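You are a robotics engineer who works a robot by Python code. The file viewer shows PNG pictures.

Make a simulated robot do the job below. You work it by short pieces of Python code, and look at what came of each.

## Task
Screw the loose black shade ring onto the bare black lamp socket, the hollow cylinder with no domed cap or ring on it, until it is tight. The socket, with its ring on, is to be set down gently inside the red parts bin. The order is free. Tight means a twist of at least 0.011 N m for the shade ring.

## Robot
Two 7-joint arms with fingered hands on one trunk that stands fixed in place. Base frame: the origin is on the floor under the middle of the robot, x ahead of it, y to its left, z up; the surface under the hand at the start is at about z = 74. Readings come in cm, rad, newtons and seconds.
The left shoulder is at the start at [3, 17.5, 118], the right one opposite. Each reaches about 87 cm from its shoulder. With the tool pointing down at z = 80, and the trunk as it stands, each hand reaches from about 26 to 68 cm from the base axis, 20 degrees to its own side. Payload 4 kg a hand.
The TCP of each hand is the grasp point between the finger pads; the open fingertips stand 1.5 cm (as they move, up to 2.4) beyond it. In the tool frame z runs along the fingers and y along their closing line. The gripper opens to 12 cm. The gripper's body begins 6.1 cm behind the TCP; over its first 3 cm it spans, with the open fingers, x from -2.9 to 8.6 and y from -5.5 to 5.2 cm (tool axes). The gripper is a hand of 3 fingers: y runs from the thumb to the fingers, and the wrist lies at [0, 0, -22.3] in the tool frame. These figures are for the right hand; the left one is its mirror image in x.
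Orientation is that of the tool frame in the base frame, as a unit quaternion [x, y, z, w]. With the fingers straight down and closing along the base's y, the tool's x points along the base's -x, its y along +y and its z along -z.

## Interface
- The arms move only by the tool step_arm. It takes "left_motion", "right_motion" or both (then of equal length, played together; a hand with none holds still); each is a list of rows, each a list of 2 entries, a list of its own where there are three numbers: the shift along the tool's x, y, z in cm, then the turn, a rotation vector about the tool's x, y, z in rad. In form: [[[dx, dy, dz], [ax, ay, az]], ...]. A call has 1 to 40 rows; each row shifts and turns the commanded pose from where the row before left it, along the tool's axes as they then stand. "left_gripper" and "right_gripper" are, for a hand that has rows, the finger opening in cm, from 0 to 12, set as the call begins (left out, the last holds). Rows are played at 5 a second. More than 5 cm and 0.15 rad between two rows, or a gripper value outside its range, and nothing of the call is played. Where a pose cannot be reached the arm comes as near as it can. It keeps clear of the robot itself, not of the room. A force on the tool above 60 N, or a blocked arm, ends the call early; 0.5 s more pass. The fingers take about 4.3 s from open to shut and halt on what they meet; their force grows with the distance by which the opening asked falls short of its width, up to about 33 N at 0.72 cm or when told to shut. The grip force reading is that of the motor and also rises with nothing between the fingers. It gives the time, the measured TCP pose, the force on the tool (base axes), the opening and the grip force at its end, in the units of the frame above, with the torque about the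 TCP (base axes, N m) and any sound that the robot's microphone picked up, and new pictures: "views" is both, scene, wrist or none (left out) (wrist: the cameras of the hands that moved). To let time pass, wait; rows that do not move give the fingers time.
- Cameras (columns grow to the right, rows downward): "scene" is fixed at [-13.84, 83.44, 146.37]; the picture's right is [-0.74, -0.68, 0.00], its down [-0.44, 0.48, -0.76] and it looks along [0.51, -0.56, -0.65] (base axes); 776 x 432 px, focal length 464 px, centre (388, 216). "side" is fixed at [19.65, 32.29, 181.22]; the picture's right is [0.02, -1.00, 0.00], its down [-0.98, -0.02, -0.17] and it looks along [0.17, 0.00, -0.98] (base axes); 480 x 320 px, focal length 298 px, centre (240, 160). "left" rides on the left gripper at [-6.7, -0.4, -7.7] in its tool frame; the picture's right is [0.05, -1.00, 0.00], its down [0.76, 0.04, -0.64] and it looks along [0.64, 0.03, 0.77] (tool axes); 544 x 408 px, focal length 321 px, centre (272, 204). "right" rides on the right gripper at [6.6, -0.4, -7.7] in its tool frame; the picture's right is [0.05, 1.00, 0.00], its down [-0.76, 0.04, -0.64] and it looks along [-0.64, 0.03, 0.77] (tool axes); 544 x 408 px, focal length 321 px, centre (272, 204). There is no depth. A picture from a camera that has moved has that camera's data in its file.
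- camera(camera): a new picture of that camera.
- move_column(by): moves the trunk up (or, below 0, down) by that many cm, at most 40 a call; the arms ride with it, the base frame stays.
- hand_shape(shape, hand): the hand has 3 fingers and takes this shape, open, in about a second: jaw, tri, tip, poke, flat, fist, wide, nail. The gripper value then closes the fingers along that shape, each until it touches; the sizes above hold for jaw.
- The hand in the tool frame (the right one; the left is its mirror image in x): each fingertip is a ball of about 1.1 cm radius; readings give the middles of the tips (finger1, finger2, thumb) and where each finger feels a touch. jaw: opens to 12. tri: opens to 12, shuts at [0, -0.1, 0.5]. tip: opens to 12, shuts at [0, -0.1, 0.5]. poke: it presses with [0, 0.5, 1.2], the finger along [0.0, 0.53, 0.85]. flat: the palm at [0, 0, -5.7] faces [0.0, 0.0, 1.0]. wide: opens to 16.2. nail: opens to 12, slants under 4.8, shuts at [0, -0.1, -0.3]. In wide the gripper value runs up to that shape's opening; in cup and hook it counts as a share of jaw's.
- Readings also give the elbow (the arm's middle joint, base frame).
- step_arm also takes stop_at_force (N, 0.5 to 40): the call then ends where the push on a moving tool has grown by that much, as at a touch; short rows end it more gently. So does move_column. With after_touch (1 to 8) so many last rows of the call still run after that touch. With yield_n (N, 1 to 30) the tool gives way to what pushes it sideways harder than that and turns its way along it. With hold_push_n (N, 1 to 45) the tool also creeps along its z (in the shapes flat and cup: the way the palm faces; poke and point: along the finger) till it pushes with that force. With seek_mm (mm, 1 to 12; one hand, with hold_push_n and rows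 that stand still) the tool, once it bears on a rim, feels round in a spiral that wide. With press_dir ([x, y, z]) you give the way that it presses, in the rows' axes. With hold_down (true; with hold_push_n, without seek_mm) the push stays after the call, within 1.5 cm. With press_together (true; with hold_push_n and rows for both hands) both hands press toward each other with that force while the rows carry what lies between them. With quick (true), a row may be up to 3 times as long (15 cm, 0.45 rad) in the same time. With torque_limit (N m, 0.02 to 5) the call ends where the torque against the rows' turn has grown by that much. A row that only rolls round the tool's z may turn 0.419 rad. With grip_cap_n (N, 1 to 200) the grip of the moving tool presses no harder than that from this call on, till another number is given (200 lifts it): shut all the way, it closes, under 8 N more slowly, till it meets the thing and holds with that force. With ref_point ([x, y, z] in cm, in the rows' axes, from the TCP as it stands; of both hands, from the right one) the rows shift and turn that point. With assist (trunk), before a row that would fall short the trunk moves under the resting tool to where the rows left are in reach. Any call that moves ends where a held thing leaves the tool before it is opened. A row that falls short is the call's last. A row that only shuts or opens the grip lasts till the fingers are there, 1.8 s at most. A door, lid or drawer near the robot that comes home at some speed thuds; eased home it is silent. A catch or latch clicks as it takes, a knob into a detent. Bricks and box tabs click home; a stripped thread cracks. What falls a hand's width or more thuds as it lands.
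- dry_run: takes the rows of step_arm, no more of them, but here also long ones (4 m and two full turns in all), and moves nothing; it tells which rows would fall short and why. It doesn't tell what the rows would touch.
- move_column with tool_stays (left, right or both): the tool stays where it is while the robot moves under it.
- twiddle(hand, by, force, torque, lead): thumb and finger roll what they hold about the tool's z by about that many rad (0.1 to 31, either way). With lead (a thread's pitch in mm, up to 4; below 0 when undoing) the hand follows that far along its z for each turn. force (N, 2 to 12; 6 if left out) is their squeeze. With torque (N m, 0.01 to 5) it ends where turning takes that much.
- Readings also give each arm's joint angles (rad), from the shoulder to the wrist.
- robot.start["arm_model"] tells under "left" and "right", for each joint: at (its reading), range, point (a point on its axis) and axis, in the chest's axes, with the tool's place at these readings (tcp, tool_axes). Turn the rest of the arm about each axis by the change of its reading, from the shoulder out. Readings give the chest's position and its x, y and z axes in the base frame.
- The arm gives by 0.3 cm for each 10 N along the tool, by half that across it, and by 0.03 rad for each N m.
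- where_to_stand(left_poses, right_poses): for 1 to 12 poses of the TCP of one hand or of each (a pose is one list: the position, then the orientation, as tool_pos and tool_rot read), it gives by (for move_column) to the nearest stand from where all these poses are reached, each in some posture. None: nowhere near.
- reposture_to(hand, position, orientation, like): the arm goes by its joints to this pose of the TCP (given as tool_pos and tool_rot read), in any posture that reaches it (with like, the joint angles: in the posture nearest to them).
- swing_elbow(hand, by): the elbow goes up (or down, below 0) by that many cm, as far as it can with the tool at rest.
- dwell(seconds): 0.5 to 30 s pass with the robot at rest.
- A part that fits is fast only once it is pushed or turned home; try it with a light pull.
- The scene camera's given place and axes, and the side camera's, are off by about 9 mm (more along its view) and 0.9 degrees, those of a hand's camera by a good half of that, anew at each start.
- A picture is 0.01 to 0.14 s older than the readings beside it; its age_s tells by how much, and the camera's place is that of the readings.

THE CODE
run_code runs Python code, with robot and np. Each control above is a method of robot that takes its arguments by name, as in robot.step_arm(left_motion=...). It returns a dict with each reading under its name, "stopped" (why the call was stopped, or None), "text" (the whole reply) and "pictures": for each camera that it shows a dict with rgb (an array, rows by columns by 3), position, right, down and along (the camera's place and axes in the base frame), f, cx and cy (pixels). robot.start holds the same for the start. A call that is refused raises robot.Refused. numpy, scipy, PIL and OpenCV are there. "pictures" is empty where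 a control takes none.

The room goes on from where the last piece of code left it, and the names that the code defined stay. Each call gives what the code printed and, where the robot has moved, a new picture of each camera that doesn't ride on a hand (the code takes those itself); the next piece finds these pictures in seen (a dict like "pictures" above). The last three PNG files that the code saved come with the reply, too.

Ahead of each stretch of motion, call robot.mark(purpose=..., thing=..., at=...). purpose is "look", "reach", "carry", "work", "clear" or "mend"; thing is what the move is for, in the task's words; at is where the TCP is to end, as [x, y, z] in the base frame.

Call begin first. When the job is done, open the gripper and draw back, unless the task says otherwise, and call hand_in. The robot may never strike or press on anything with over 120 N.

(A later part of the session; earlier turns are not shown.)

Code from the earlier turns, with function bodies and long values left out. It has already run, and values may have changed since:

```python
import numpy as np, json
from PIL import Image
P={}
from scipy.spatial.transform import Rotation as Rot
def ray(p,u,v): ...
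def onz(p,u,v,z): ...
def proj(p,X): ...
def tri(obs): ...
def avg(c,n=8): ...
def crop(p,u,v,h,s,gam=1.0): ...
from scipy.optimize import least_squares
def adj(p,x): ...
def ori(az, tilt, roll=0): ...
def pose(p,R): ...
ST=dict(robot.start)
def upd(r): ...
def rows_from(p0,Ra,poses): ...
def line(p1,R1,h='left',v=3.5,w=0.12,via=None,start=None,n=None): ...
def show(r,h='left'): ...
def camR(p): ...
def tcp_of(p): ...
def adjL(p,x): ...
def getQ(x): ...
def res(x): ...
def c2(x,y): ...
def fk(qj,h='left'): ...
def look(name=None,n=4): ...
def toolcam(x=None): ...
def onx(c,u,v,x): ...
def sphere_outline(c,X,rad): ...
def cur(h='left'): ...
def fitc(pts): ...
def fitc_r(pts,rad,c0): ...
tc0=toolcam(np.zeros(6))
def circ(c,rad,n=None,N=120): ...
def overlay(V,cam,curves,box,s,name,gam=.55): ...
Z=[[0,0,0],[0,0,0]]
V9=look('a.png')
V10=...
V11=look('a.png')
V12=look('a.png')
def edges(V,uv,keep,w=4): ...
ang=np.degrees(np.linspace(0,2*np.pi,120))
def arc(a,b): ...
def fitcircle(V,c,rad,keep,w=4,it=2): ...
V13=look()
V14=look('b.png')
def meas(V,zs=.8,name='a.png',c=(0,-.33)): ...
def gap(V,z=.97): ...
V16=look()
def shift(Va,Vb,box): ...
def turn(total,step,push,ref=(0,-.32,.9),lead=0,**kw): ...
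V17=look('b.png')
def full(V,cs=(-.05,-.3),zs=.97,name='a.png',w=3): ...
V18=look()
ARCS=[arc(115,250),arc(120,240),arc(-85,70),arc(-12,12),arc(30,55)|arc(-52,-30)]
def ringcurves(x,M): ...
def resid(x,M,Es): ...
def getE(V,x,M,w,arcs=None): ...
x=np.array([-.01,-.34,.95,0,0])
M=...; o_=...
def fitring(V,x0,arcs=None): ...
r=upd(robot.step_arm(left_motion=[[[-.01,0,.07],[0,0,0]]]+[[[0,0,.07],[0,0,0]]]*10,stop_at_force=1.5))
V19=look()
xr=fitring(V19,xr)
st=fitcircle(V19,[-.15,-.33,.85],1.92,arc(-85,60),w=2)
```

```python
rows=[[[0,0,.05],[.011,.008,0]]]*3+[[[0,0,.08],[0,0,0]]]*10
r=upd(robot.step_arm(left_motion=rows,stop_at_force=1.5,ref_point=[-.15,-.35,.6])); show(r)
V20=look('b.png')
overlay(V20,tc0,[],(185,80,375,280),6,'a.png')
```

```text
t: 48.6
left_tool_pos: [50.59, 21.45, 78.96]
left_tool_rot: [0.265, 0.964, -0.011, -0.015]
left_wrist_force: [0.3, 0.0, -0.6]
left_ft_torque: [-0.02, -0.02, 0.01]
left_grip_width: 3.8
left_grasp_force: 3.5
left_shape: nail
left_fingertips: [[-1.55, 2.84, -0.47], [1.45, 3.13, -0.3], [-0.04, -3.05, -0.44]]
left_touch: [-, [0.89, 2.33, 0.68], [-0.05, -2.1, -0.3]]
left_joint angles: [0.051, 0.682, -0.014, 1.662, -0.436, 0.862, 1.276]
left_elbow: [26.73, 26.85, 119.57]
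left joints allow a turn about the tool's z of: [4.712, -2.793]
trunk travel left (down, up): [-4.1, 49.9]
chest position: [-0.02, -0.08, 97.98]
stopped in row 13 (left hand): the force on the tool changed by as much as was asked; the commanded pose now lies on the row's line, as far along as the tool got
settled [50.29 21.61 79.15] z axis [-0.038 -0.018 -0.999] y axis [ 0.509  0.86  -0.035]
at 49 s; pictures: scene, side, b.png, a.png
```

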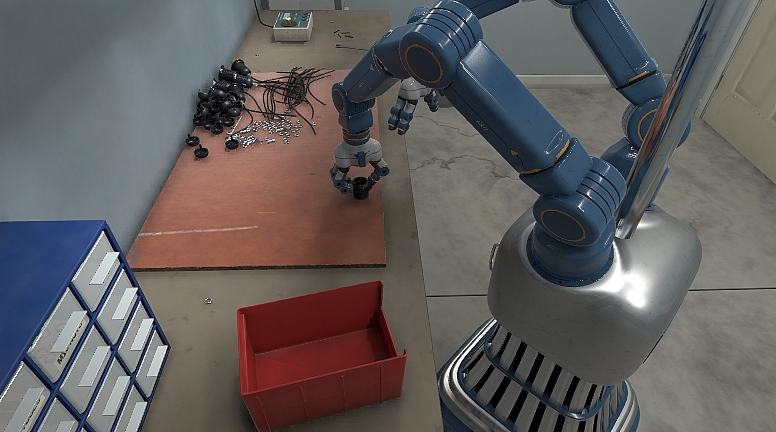

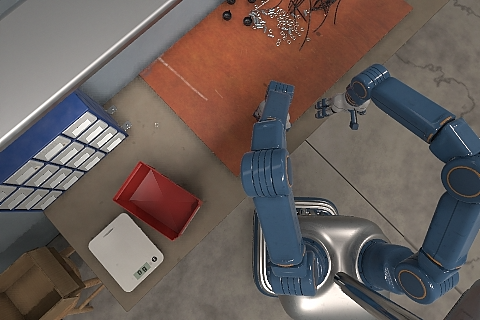

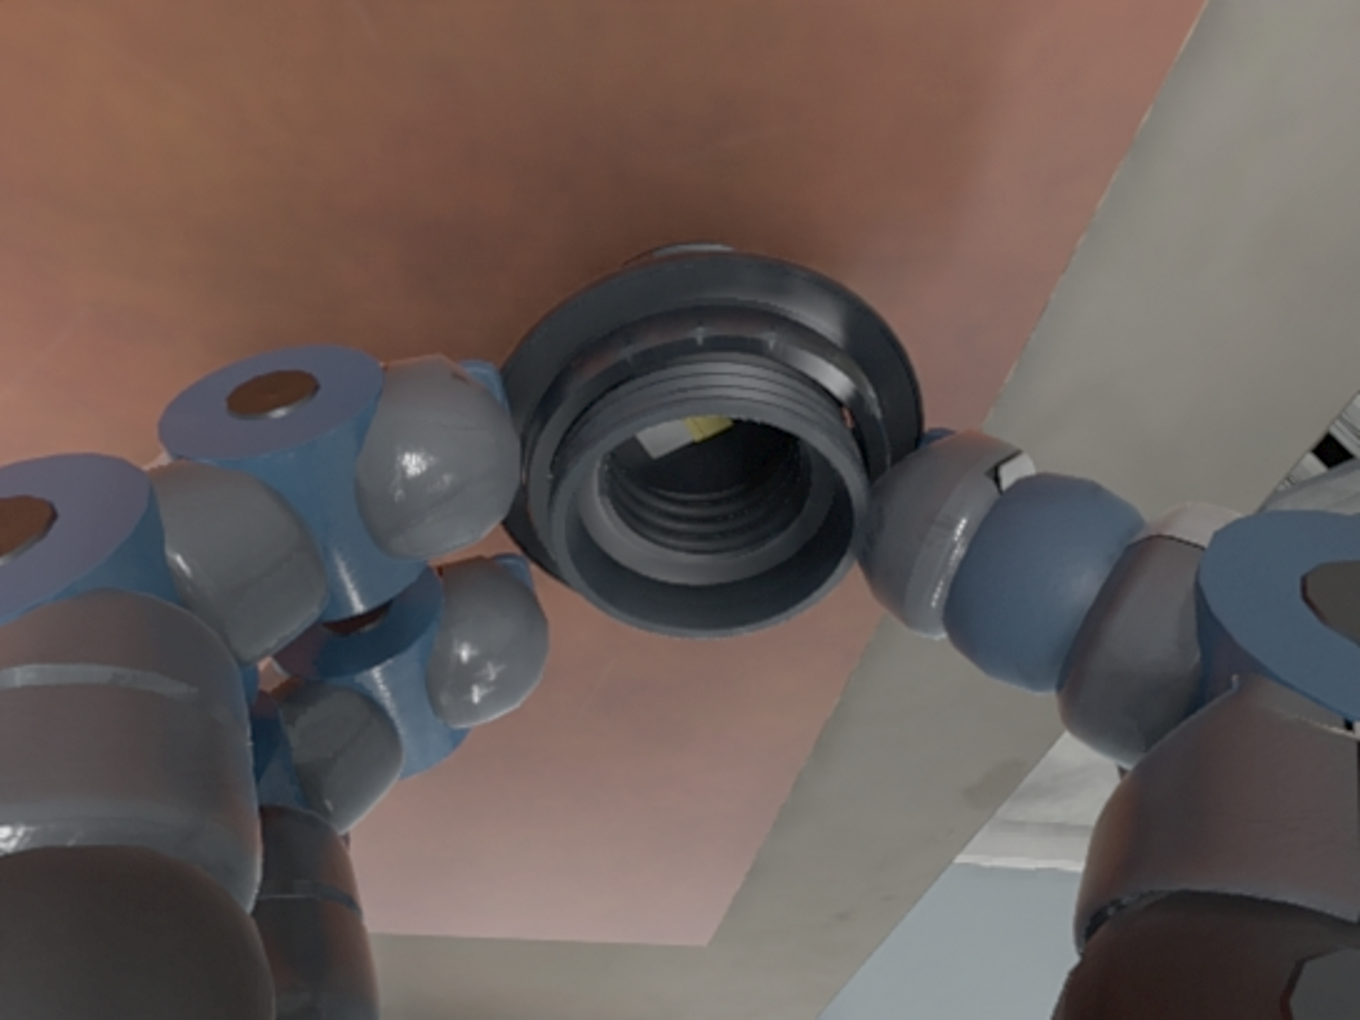

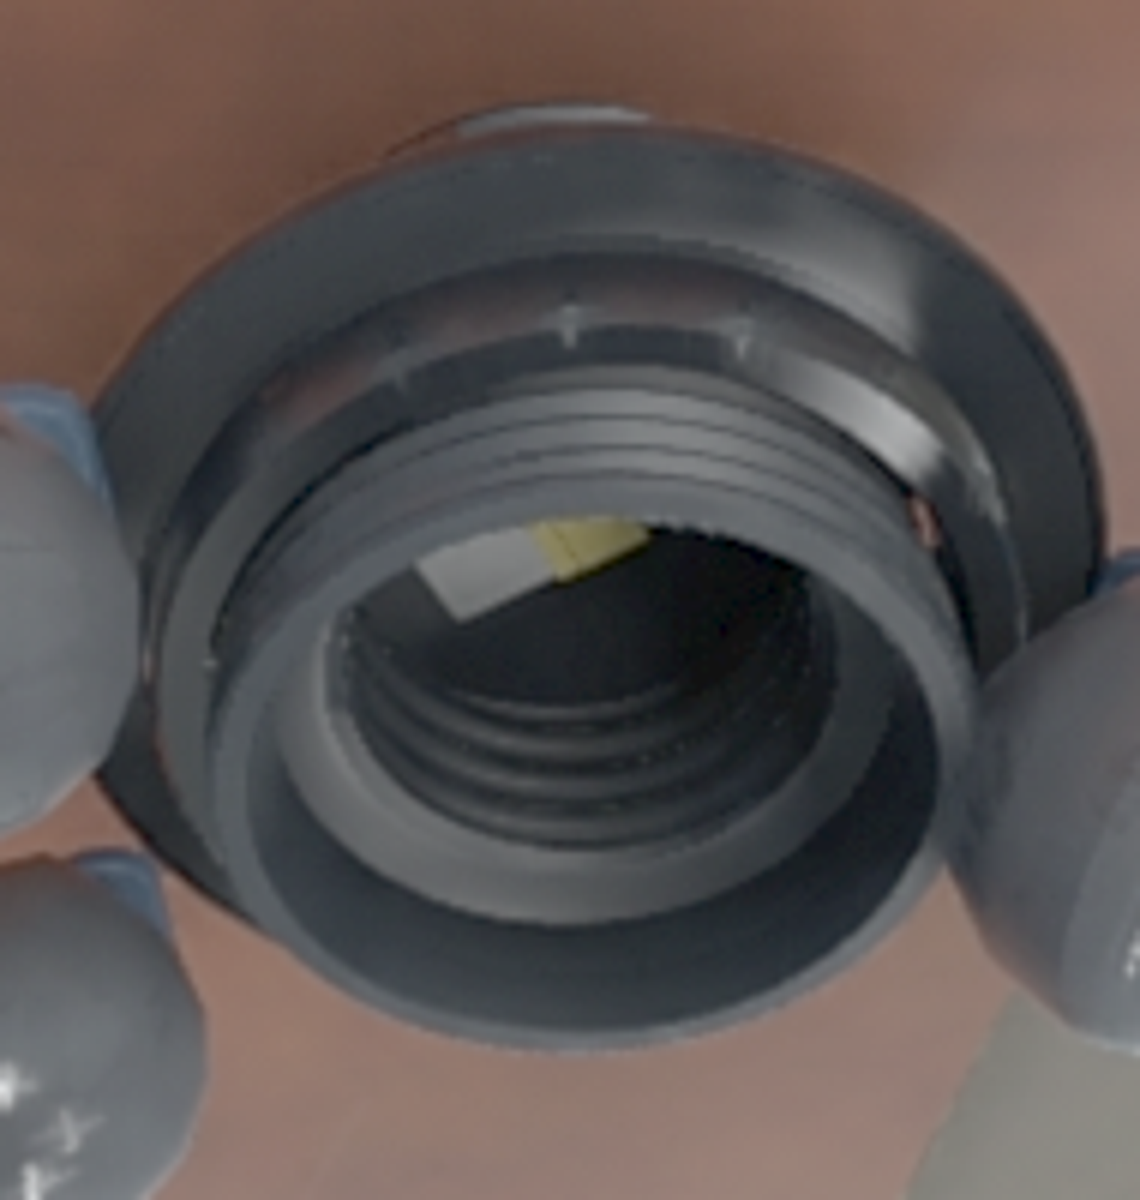

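```python
def c6(pts,x0=185,y0=80): return np.array(pts)/6.+[x0,y0]
Efl=c6([(95,425),(160,325),(250,235),(350,175),(450,140),(580,125),(700,135),(830,175),(950,255),(1040,355),(1090,450),(1108,540)])
Ein=c6([(215,640),(250,560),(330,468),(420,408),(500,377),(600,363),(700,376),(800,412),(880,460),(930,520),(965,600)])
Eft=c6([(97,780),(160,857),(230,910),(275,938)])
o_=least_squares(lambda y:resid(y,M,[Efl,Ein,[],[],Eft]),[-.2,-.35,1.2,-.05,.05]);x20=o_.x
print(x20[:3],np.degrees(x20[3:]),abs(o_.fun).max())
x20=fitring(V20,x20,[arc(115,265),arc(100,260),ang<-1,ang<-1,arc(48,70)])
print('vertical in tool',np.degrees(V20['pose'][1].inv().apply([0,0,-1.])[:2]))
Est=c6([(208,760),(240,660),(330,560),(450,497),(600,475),(750,500),(870,570),(950,660),(972,760),(940,860),(860,960),(730,1030),(580,1052),(440,1030),(320,965),(235,870)])
o_=least_squares(lambda y:resid(y,[(1.93,0)],[Est]),[-.2,-.35,-.3,0,0]);xs=o_.x
print(xs[:3],np.degrees(xs[3:]),abs(o_.fun).max())
overlay(V20,tc0,ringcurves(x20,M)[0][:2]+[circ(xs[:3],1.93,[xs[3],xs[4],1])],(185,80,375,280),6,'a.png')
Image.fromarray(crop(avg('scene',8),361,180,30,16,.5)).save('b.png')
Image.fromarray(crop(P['right'],290,345,45,11,.5)).save('c.png')
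```

```text
[-0.22602433 -0.36782142  1.03992952] [0.5629928  2.36642607] 0.051400775783870145
ring [-0.308 -0.37   0.952] tilt deg [-0.63  3.4 ] 0.0059
vertical in tool [-1.37146431  1.99575965]
[-0.13352708 -0.36685878 -0.29639499] [ 0.50182196 -0.03816562] 0.02230592556580846
at 49 s; pictures: a.png, b.png, c.png
```

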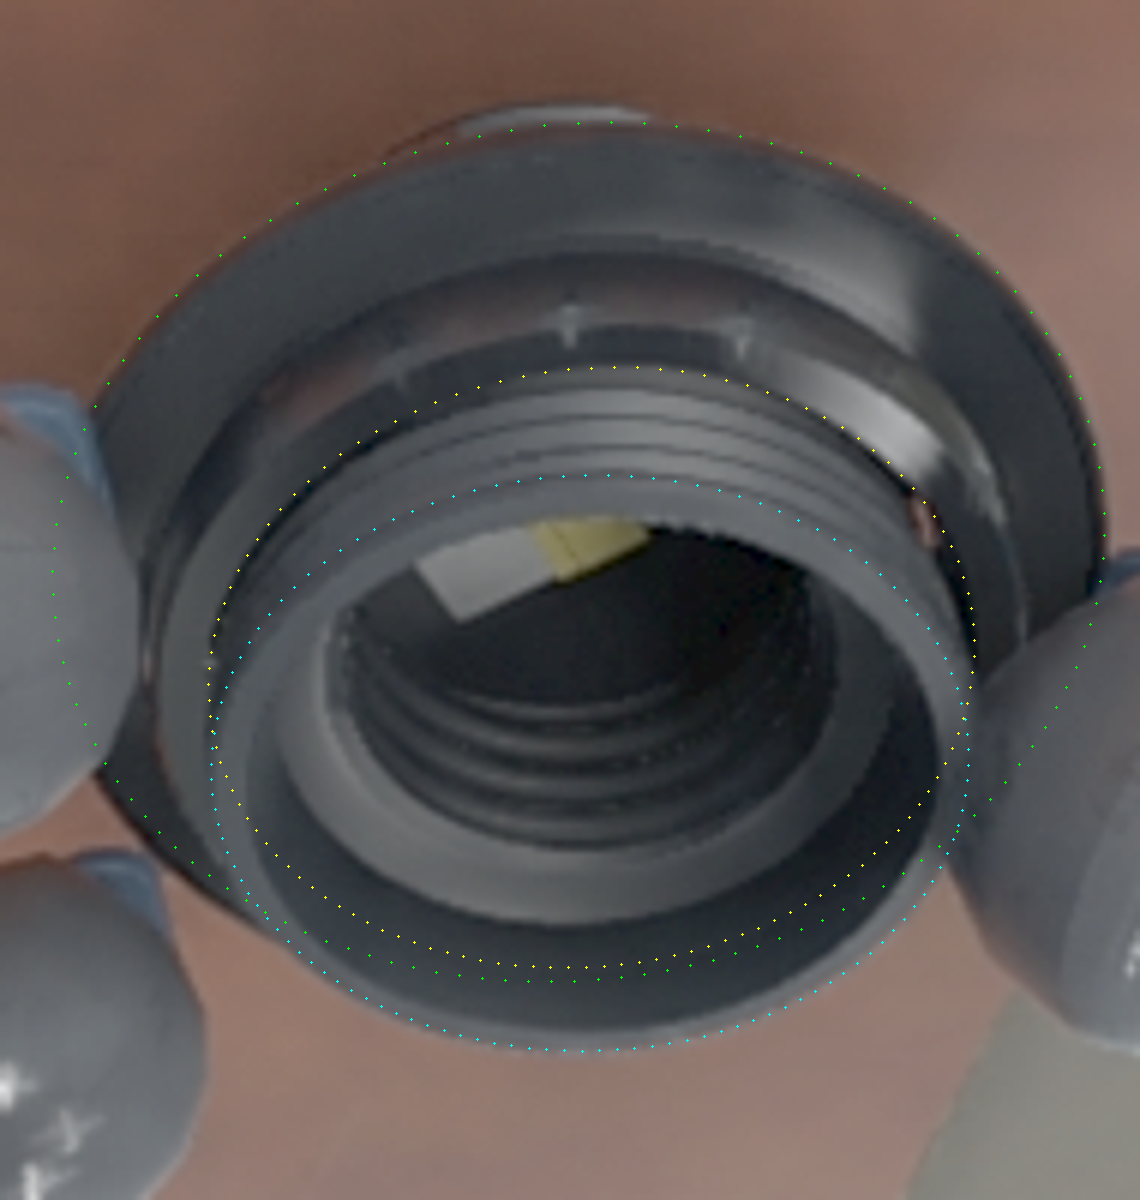

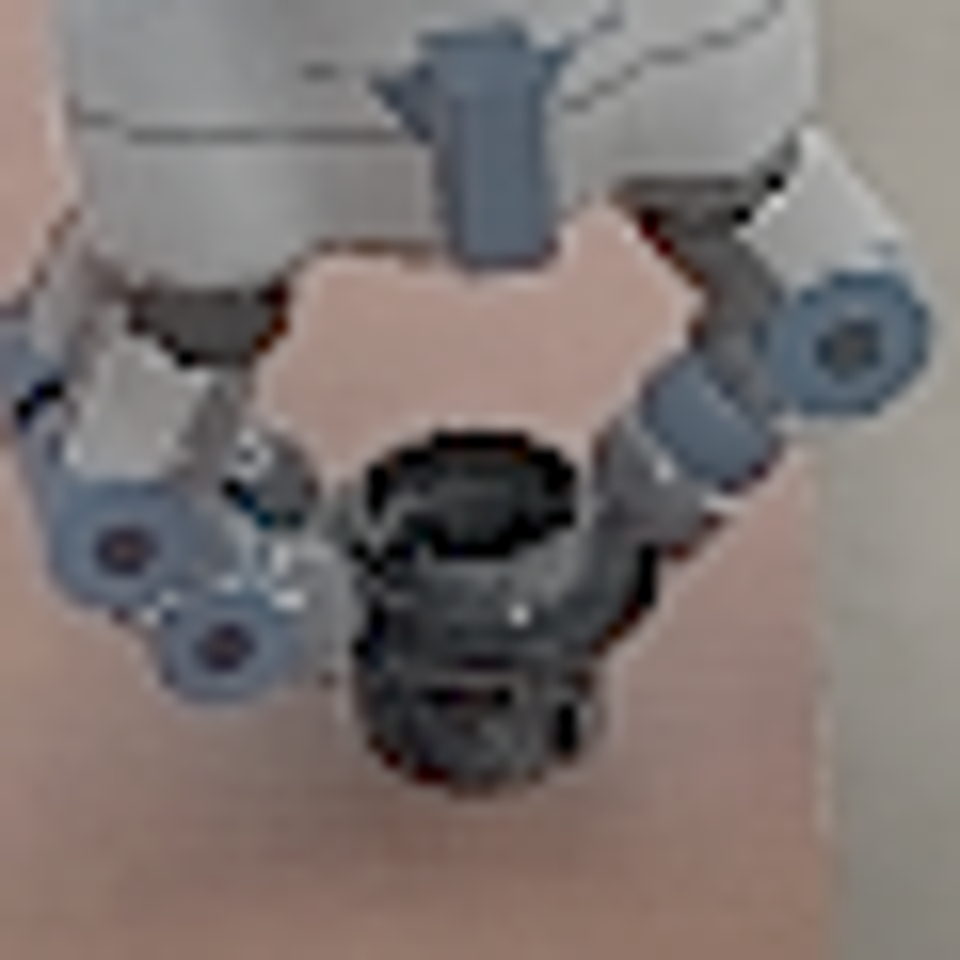

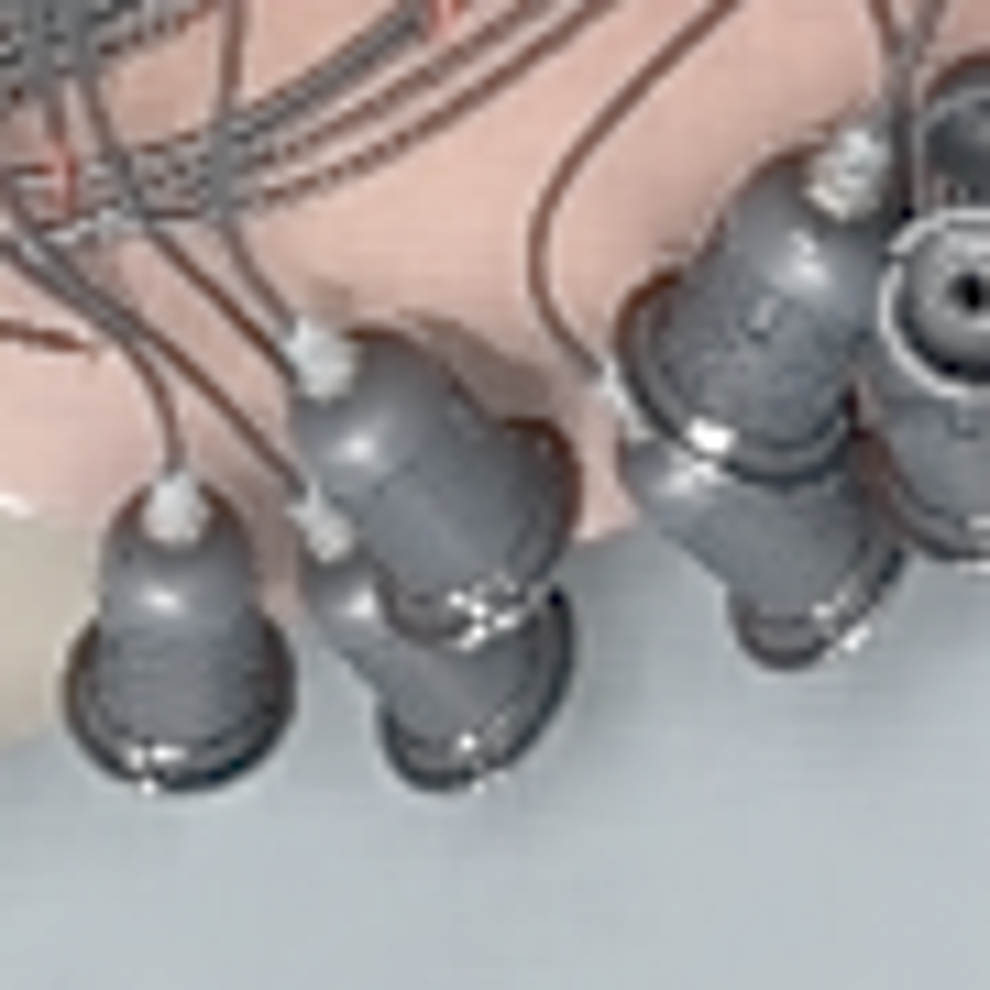

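```python
robot.mark(purpose='reach',thing='rim of the shade ring',at=[50.3,21.3,78.3])
rows=[Z,Z,Z]+[[[0,0,0],[-.011,-.008,0]]]*3
r=upd(robot.step_arm(left_motion=rows,left_gripper=6.4)); show(r)
V21=look('b.png')
overlay(V21,tc0,[],(185,80,375,280),6,'a.png')
Image.fromarray(crop(avg('scene',8),361,180,30,16,.5)).save('c.png')
```

```text
t: 51.1
left_tool_pos: [50.57, 21.46, 78.94]
left_tool_rot: [0.265, 0.964, 0.001, -0.002]
left_wrist_force: [-0.7, 0.0, -0.1]
left_ft_torque: [-0.02, 0.01, 0.01]
left_grip_width: 6.39
left_grasp_force: 0.1
left_shape: nail
left_fingertips: [[-1.51, 4.17, 0.24], [1.6, 4.14, 0.23], [0.03, -4.42, 0.12]]
left_joint angles: [0.03, 0.667, -0.031, 1.698, -0.466, 0.813, 1.309]
left_elbow: [26.47, 26.75, 119.68]
left joints allow a turn about the tool's z of: [4.712, -2.793]
trunk travel left (down, up): [-4.1, 49.9]
chest position: [-0.02, -0.09, 97.99]
settled [50.4  21.65 79.03] z axis [-0.005  0.002 -1.   ] y axis [ 0.509  0.861 -0.001]
at 51 s; pictures: scene, side, b.png, a.png, c.png
```

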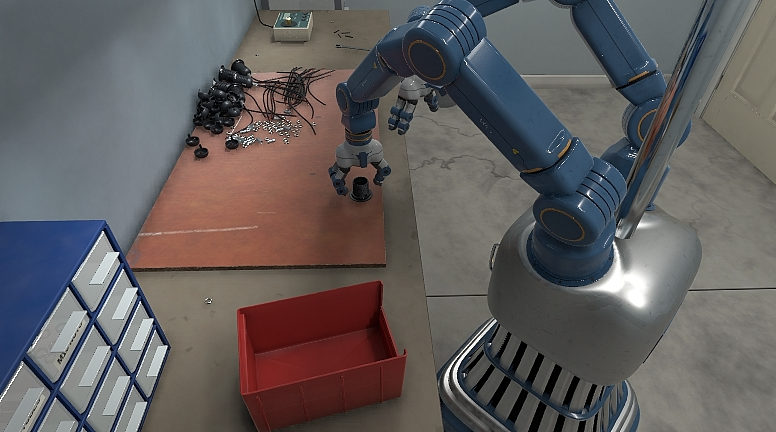

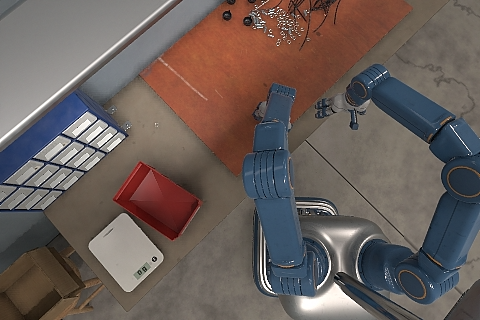

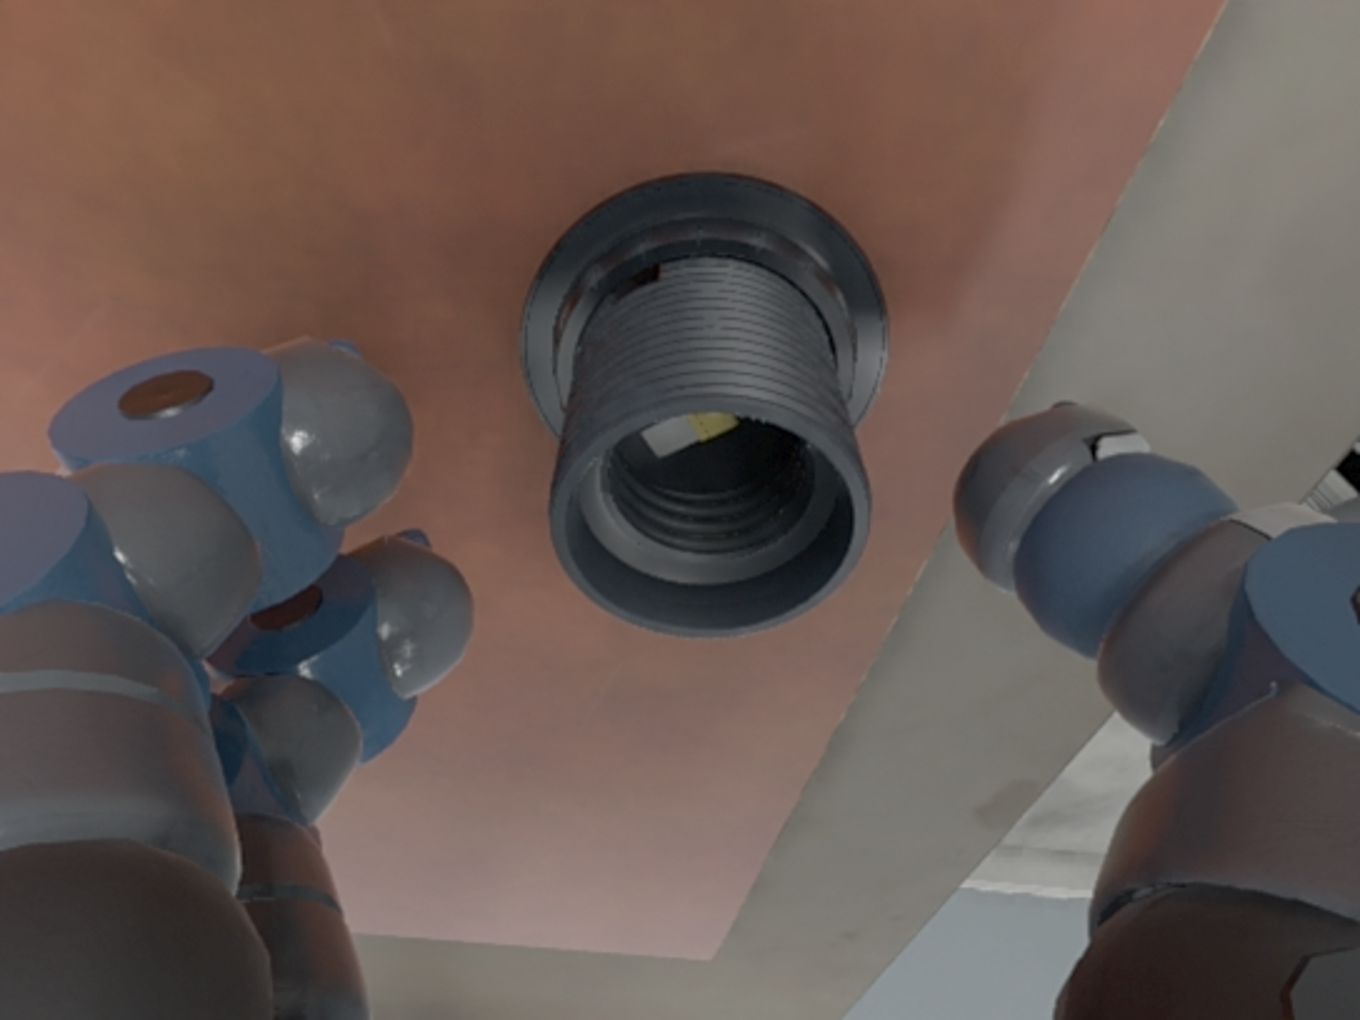

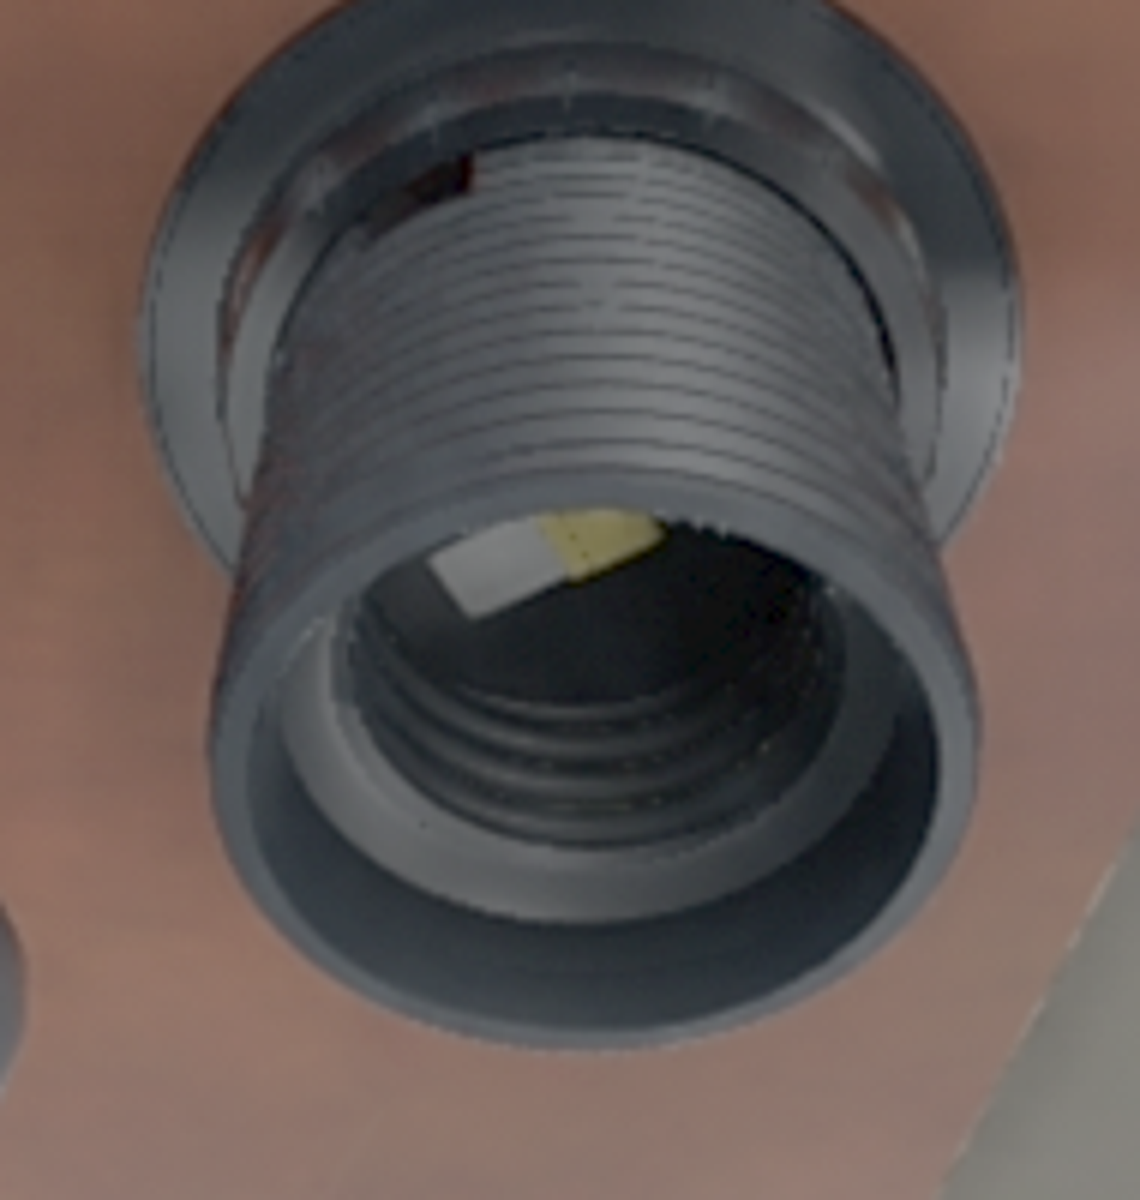

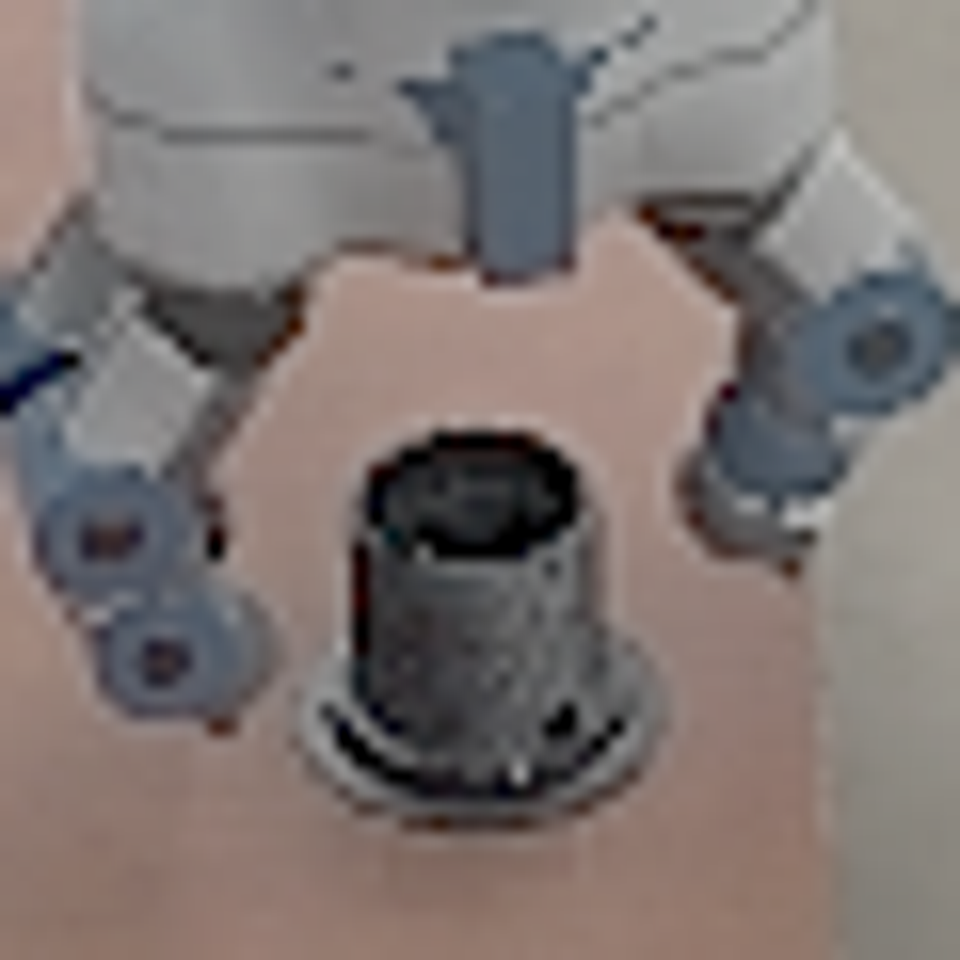

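```python
x21=fitring(V21,[-.2,-.42,3.7,0,0],[arc(60,300),arc(110,250),ang<-1,ang<-1,ang<-1])
x21=fitring(V21,x21,[arc(100,260),arc(110,250),ang<-1,ang<-1,arc(55,80)|arc(-80,-55)])
print('board z in tool',V21['pose'][0][2]-75.2)
R2=avg('right',10)
Image.fromarray((255*(R2['rgb']/255.)**.6).astype(np.uint8)).resize((1088,816),Image.BICUBIC).save('a.png')
S3=avg('scene',24)
def crop2(p,box,s,lo=0,hi=130):
    a=np.clip((p['rgb'].astype(float)-lo)/(hi-lo),0,1)**.8
    return np.array(Image.fromarray((a*255).astype(np.uint8)).crop(box).resize(((box[2]-box[0])*s,(box[3]-box[1])*s),Image.LANCZOS))
Image.fromarray(crop2(S3,(205,52,265,108),18)).save('b.png')
Image.fromarray(crop2(P['right'],(243,305,353,380),13)).save('c.png')
```

```text
ring [-0.351 -0.401  3.575] tilt deg [-1.6  0.1] 0.0084
ring [-0.337 -0.403  3.752] tilt deg [-3.72  0.03] 0.0093
board z in tool 3.8337408643876074
at 51 s; pictures: a.png, b.png, c.png
```

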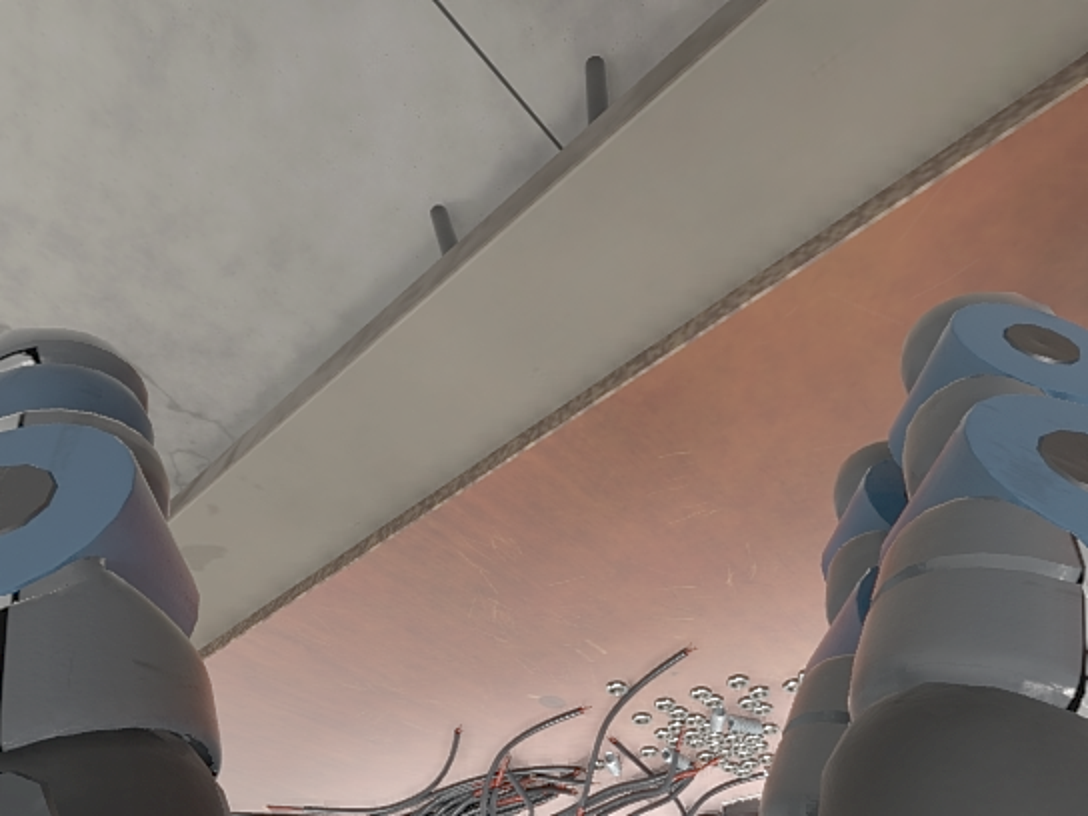

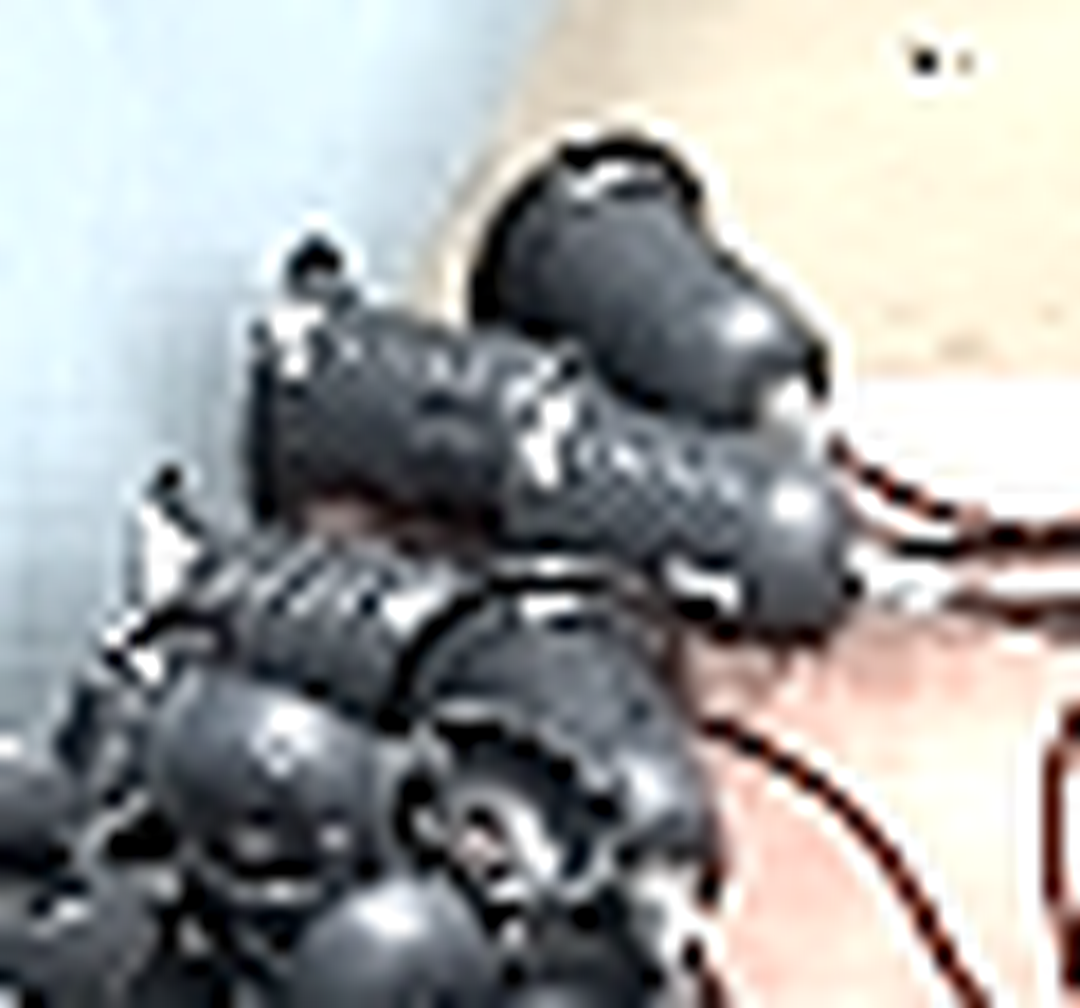

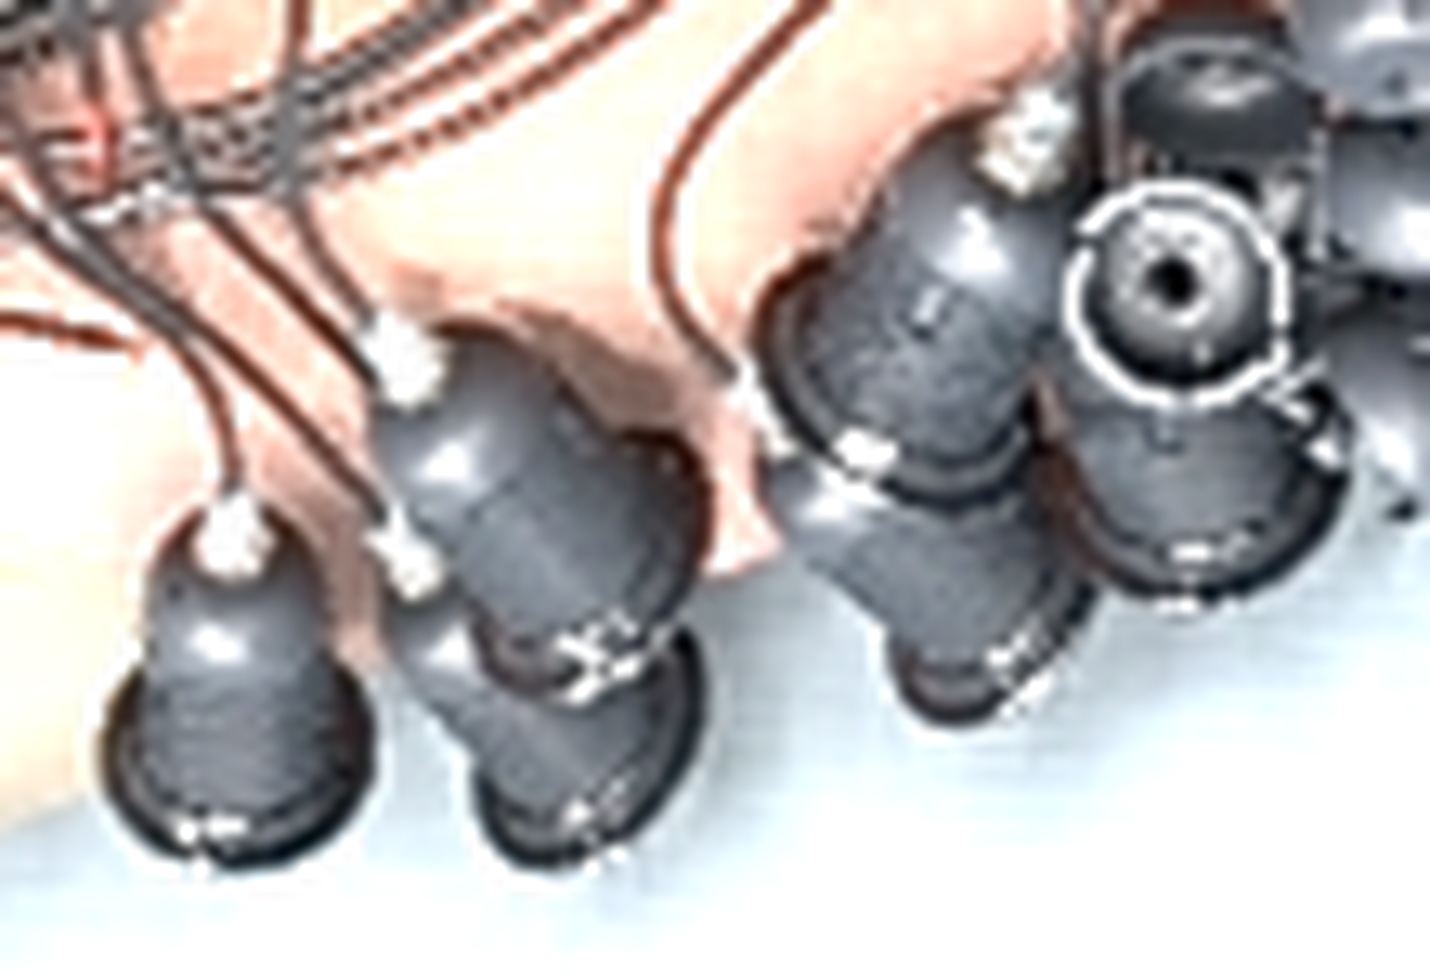

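```python
def frame(z,y):
    z=np.array(z,float);z/=np.linalg.norm(z);y=np.array(y,float);y-=z*(y@z);y/=np.linalg.norm(y)
    return Rot.from_matrix(np.array([np.cross(y,z),y,z]).T)
pL,RL=cur();pR,RR=cur('right');print(pL,pR,ST['right_joint angles'])
sock=pL+RL.apply([-.15,-.4,0]);print(sock)
def hposes(al,H,rho,sgn):
    u=np.array([np.cos(np.radians(al)),np.sin(np.radians(al)),0]);w=np.cross(u,[0,0,1.])  # w: away from the robot
    yd=lambda a:np.cos(np.radians(a))*np.array([0,0,1.])+np.sin(np.radians(a))*w
    return u,frame(u,yd(rho)),frame(-u,yd(rho+sgn*105))
for al in (100,110,120):
  for rho,sgn in ((0,1),(0,-1),(-30,-1),(30,1),(-60,-1),(-90,-1)):
    H=np.array([47,22,97.]);u,RhR,RhL=hposes(al,H,rho,sgn);Rg=ori(20,0)
    Lp=[(pL+[0,0,4],RL),(H+12*u,RhL),(H+12*u,RhL),(H+12*u,RhL),(H+12*u,RhL),(H+12*u,RhL),(H+3.25*u,RhL),(H+3.25*u,RhL),(np.r_[sock[:2],84],ori(65,0)),(np.r_[sock[:2],79.5],ori(65,0))]
    Rp=[(pR,RR),(pR,RR),(np.r_[sock[:2],83],Rg),(np.r_[sock[:2],79],Rg),(np.r_[sock[:2],82],Rg),(H,RhR),(H,RhR),(H-20*u,RhR),(H-20*u,RhR),(H-20*u,RhR)]
    t=robot.dry_run(left_motion=rows_from(pL,RL,Lp),right_motion=rows_from(pR,RR,Rp))['text']
    print(al,rho,sgn,' | '.join(l[:260] for l in t.split('\n') if 'fingertips' not in l))
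```

```text
[50.48427104 21.55517459 78.98687043] [ 5.180e+01 -1.000e-02  8.781e+01] [-0.367, 0.787, 0.054, 1.429, -0.403, 1.107, -0.948]
[50.40921204 21.13462064 78.98614898]
100 0 1 every row is in reach
100 0 -1 every row is in reach
100 -30 -1 every row is in reach
100 30 1 every row is in reach
100 -60 -1 every row is in reach
100 -90 -1 every row is in reach
110 0 1 every row is in reach
110 0 -1 every row is in reach
110 -30 -1 every row is in reach
110 30 1 every row is in reach
110 -60 -1 every row is in reach
110 -90 -1 every row is in reach
120 0 1 right hand would fall short: row 8 (row 8: joint 6 at its end (1 is at the shoulder); short by 0.4 cm and 0.0 rad; no clear posture reaches the last pose from here; it does with the tool turned by [0.0, 0.0, -0.262] rad about the base axes; with assist the rob
120 0 -1 right hand would fall short: row 8, 9, 10 (row 8: the arm is stretched; short by 0.9 cm and 0.0 rad; no clear posture reaches the last pose from here; it does with the tool turned by [0.0, 0.0, -0.262] rad about the base axes; with assist the robot looks for a
120 -30 -1 right hand would fall short: row 8, 9, 10 (row 8: the arm is stretched; short by 1.3 cm and 0.0 rad; no clear posture reaches the last pose from here; it does with the tool turned by [-0.052, -0.035, -0.244] rad about the base axes; with assist the robot looks
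120 30 1 right hand would fall short: row 8 (row 8: the arm is stretched; short by 0.5 cm and 0.0 rad; no clear posture reaches the last pose from here; it does with the tool turned by [0.052, 0.035, -0.244] rad about the base axes; with assist the robot looks for a pl
120 -60 -1 right hand would fall short: row 8, 9, 10 (row 8: the arm is stretched; short by 1.7 cm and 0.0 rad; no clear posture reaches the last pose from here; it does with the tool turned by [0.052, 0.035, -0.244] rad about the base axes; with assist the robot looks f
120 -90 -1 right hand would fall short: row 8, 9, 10 (row 8: joint 7 at its end (1 is at the shoulder); short by 1.8 cm and 0.0 rad; no clear posture reaches the last pose from here; it does with the tool turned by [0.0, 0.0, -0.262] rad about the base axes; with assist
at 51 s; pictures: scene, side
```

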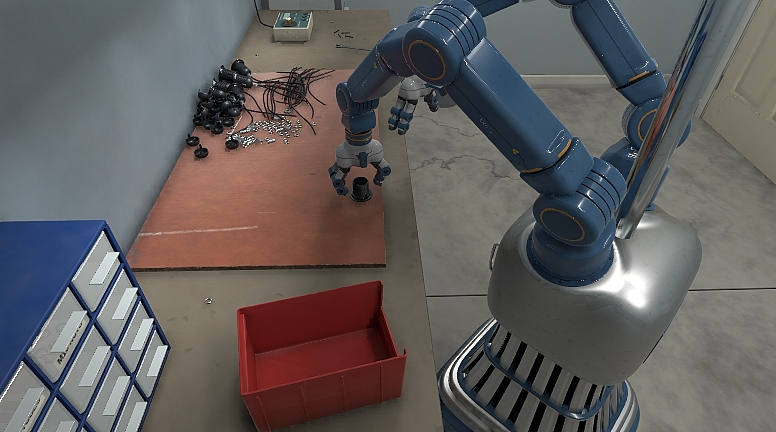

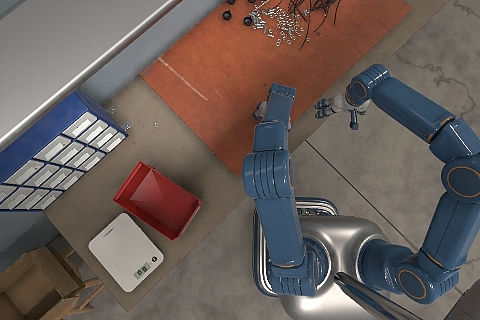

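```python
H=np.array([47,22,96.]);u,RhR,RhL=hposes(105,H,0,1);Rg=ori(15,0)
WL=H+12*u
Lr=rows_from(pL,RL,[(pL+[0,0,1.],RL),(pL+[0,0,2.6],RL)])+line(WL,RhL,start=(pL+[0,0,2.6],RL),via=[pL+[0,0,10]],w=.135)
Rr_=[Z]*7+line(np.r_[sock[:2],82.6],Rg,start=(pR,RR),via=[np.r_[sock[:2]-[0,3],87]],n=13)
n=max(len(Lr),len(Rr_));Lr+=[Z]*(n-len(Lr));Rr_+=[Z]*(n-len(Rr_));print(n)
print(robot.dry_run(left_motion=Lr,right_motion=Rr_)['text'])
robot.mark(purpose='mend',thing='bare black lamp socket',at=[50.4,21.1,79.0])
r=upd(robot.step_arm(left_motion=Lr,right_motion=Rr_,right_gripper=5.6)); print(r['text'])
RsR=Rot.from_quat(robot.start['right_tool_rot']); psR=np.array(robot.start['right_tool_pos'])
MRr=RsR.inv()*camR(P['right']); Mpr=RsR.inv().apply(P['right']['position']-psR)
tcr={'position':Mpr.copy(),'f':320.9,'cx':272.,'cy':204.};tcr['right'],tcr['down'],tcr['along']=MRr.as_matrix().T
def lookR(name=None,n=4):
    V=avg('right',n);R=camR(V)*MRr.inv();V['pose']=(V['position']-R.apply(Mpr),R)
    print('settled R',V['pose'][0].round(2),R.apply([0,0,1]).round(3))
    if name: Image.fromarray((255*(V['rgb']/255.)**.65).astype(np.uint8)).resize((1360,1020),Image.BICUBIC).save(name)
    return V
W1=lookR('a.png')
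```

```text
20
every row is in reach
left fingertips at the last pose, as now bent (base frame): [[48.1, 34.5, 96.4], [47.3, 34.3, 93.4], [39.6, 32.4, 97.1]]
right fingertips at the last pose, as now bent (base frame): [[47.0, 27.5, 82.2], [49.9, 28.3, 82.2], [52.1, 14.2, 82.3]]
t: 55.5
left_tool_pos: [43.75, 33.53, 95.83]
left_tool_rot: [0.355, 0.611, -0.498, 0.502]
left_wrist_force: [-0.6, 0.0, 1.1]
left_ft_torque: [0.03, -0.03, -0.02]
left_grip_width: 6.39
left_grasp_force: 0.1
left_shape: nail
left_fingertips: [[-1.51, 4.17, 0.24], [1.6, 4.14, 0.23], [0.03, -4.42, 0.12]]
left_joint angles: [1.246, 0.73, 0.686, 1.52, 0.696, 1.548, -0.36]
left_elbow: [13.16, 46.48, 111.69]
right_tool_pos: [50.32, 21.25, 82.6]
right_tool_rot: [-0.131, 0.991, 0.001, 0.002]
right_wrist_force: [-0.3, -0.4, -0.4]
right_ft_torque: [0.0, -0.01, -0.01]
right_grip_width: 5.66
right_grasp_force: 0.1
right_shape: jaw
right_fingertips: [[1.47, 3.81, 0.49], [-1.51, 3.76, 0.53], [0.0, -4.04, 0.32]]
right_joint angles: [-0.632, 1.278, 0.143, 0.843, -0.422, 1.281, -0.972]
right_elbow: [29.24, -0.85, 110.75]
left joints allow a turn about the tool's z of: [3.84, -3.491]
right joints allow a turn about the tool's z of: [4.363, -2.094]
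trunk travel left (down, up): [-4.1, 49.9]
chest position: [-0.05, 0.1, 97.86]
chest axes: [[1.0, 0.0, -0.0004], [0.0, 1.0, -0.0001], [0.0004, 0.0001, 1.0]]
settled R [50.2  21.11 82.6 ] [ 0.004  0.003 -1.   ]
at 56 s; pictures: scene, side, a.png
```

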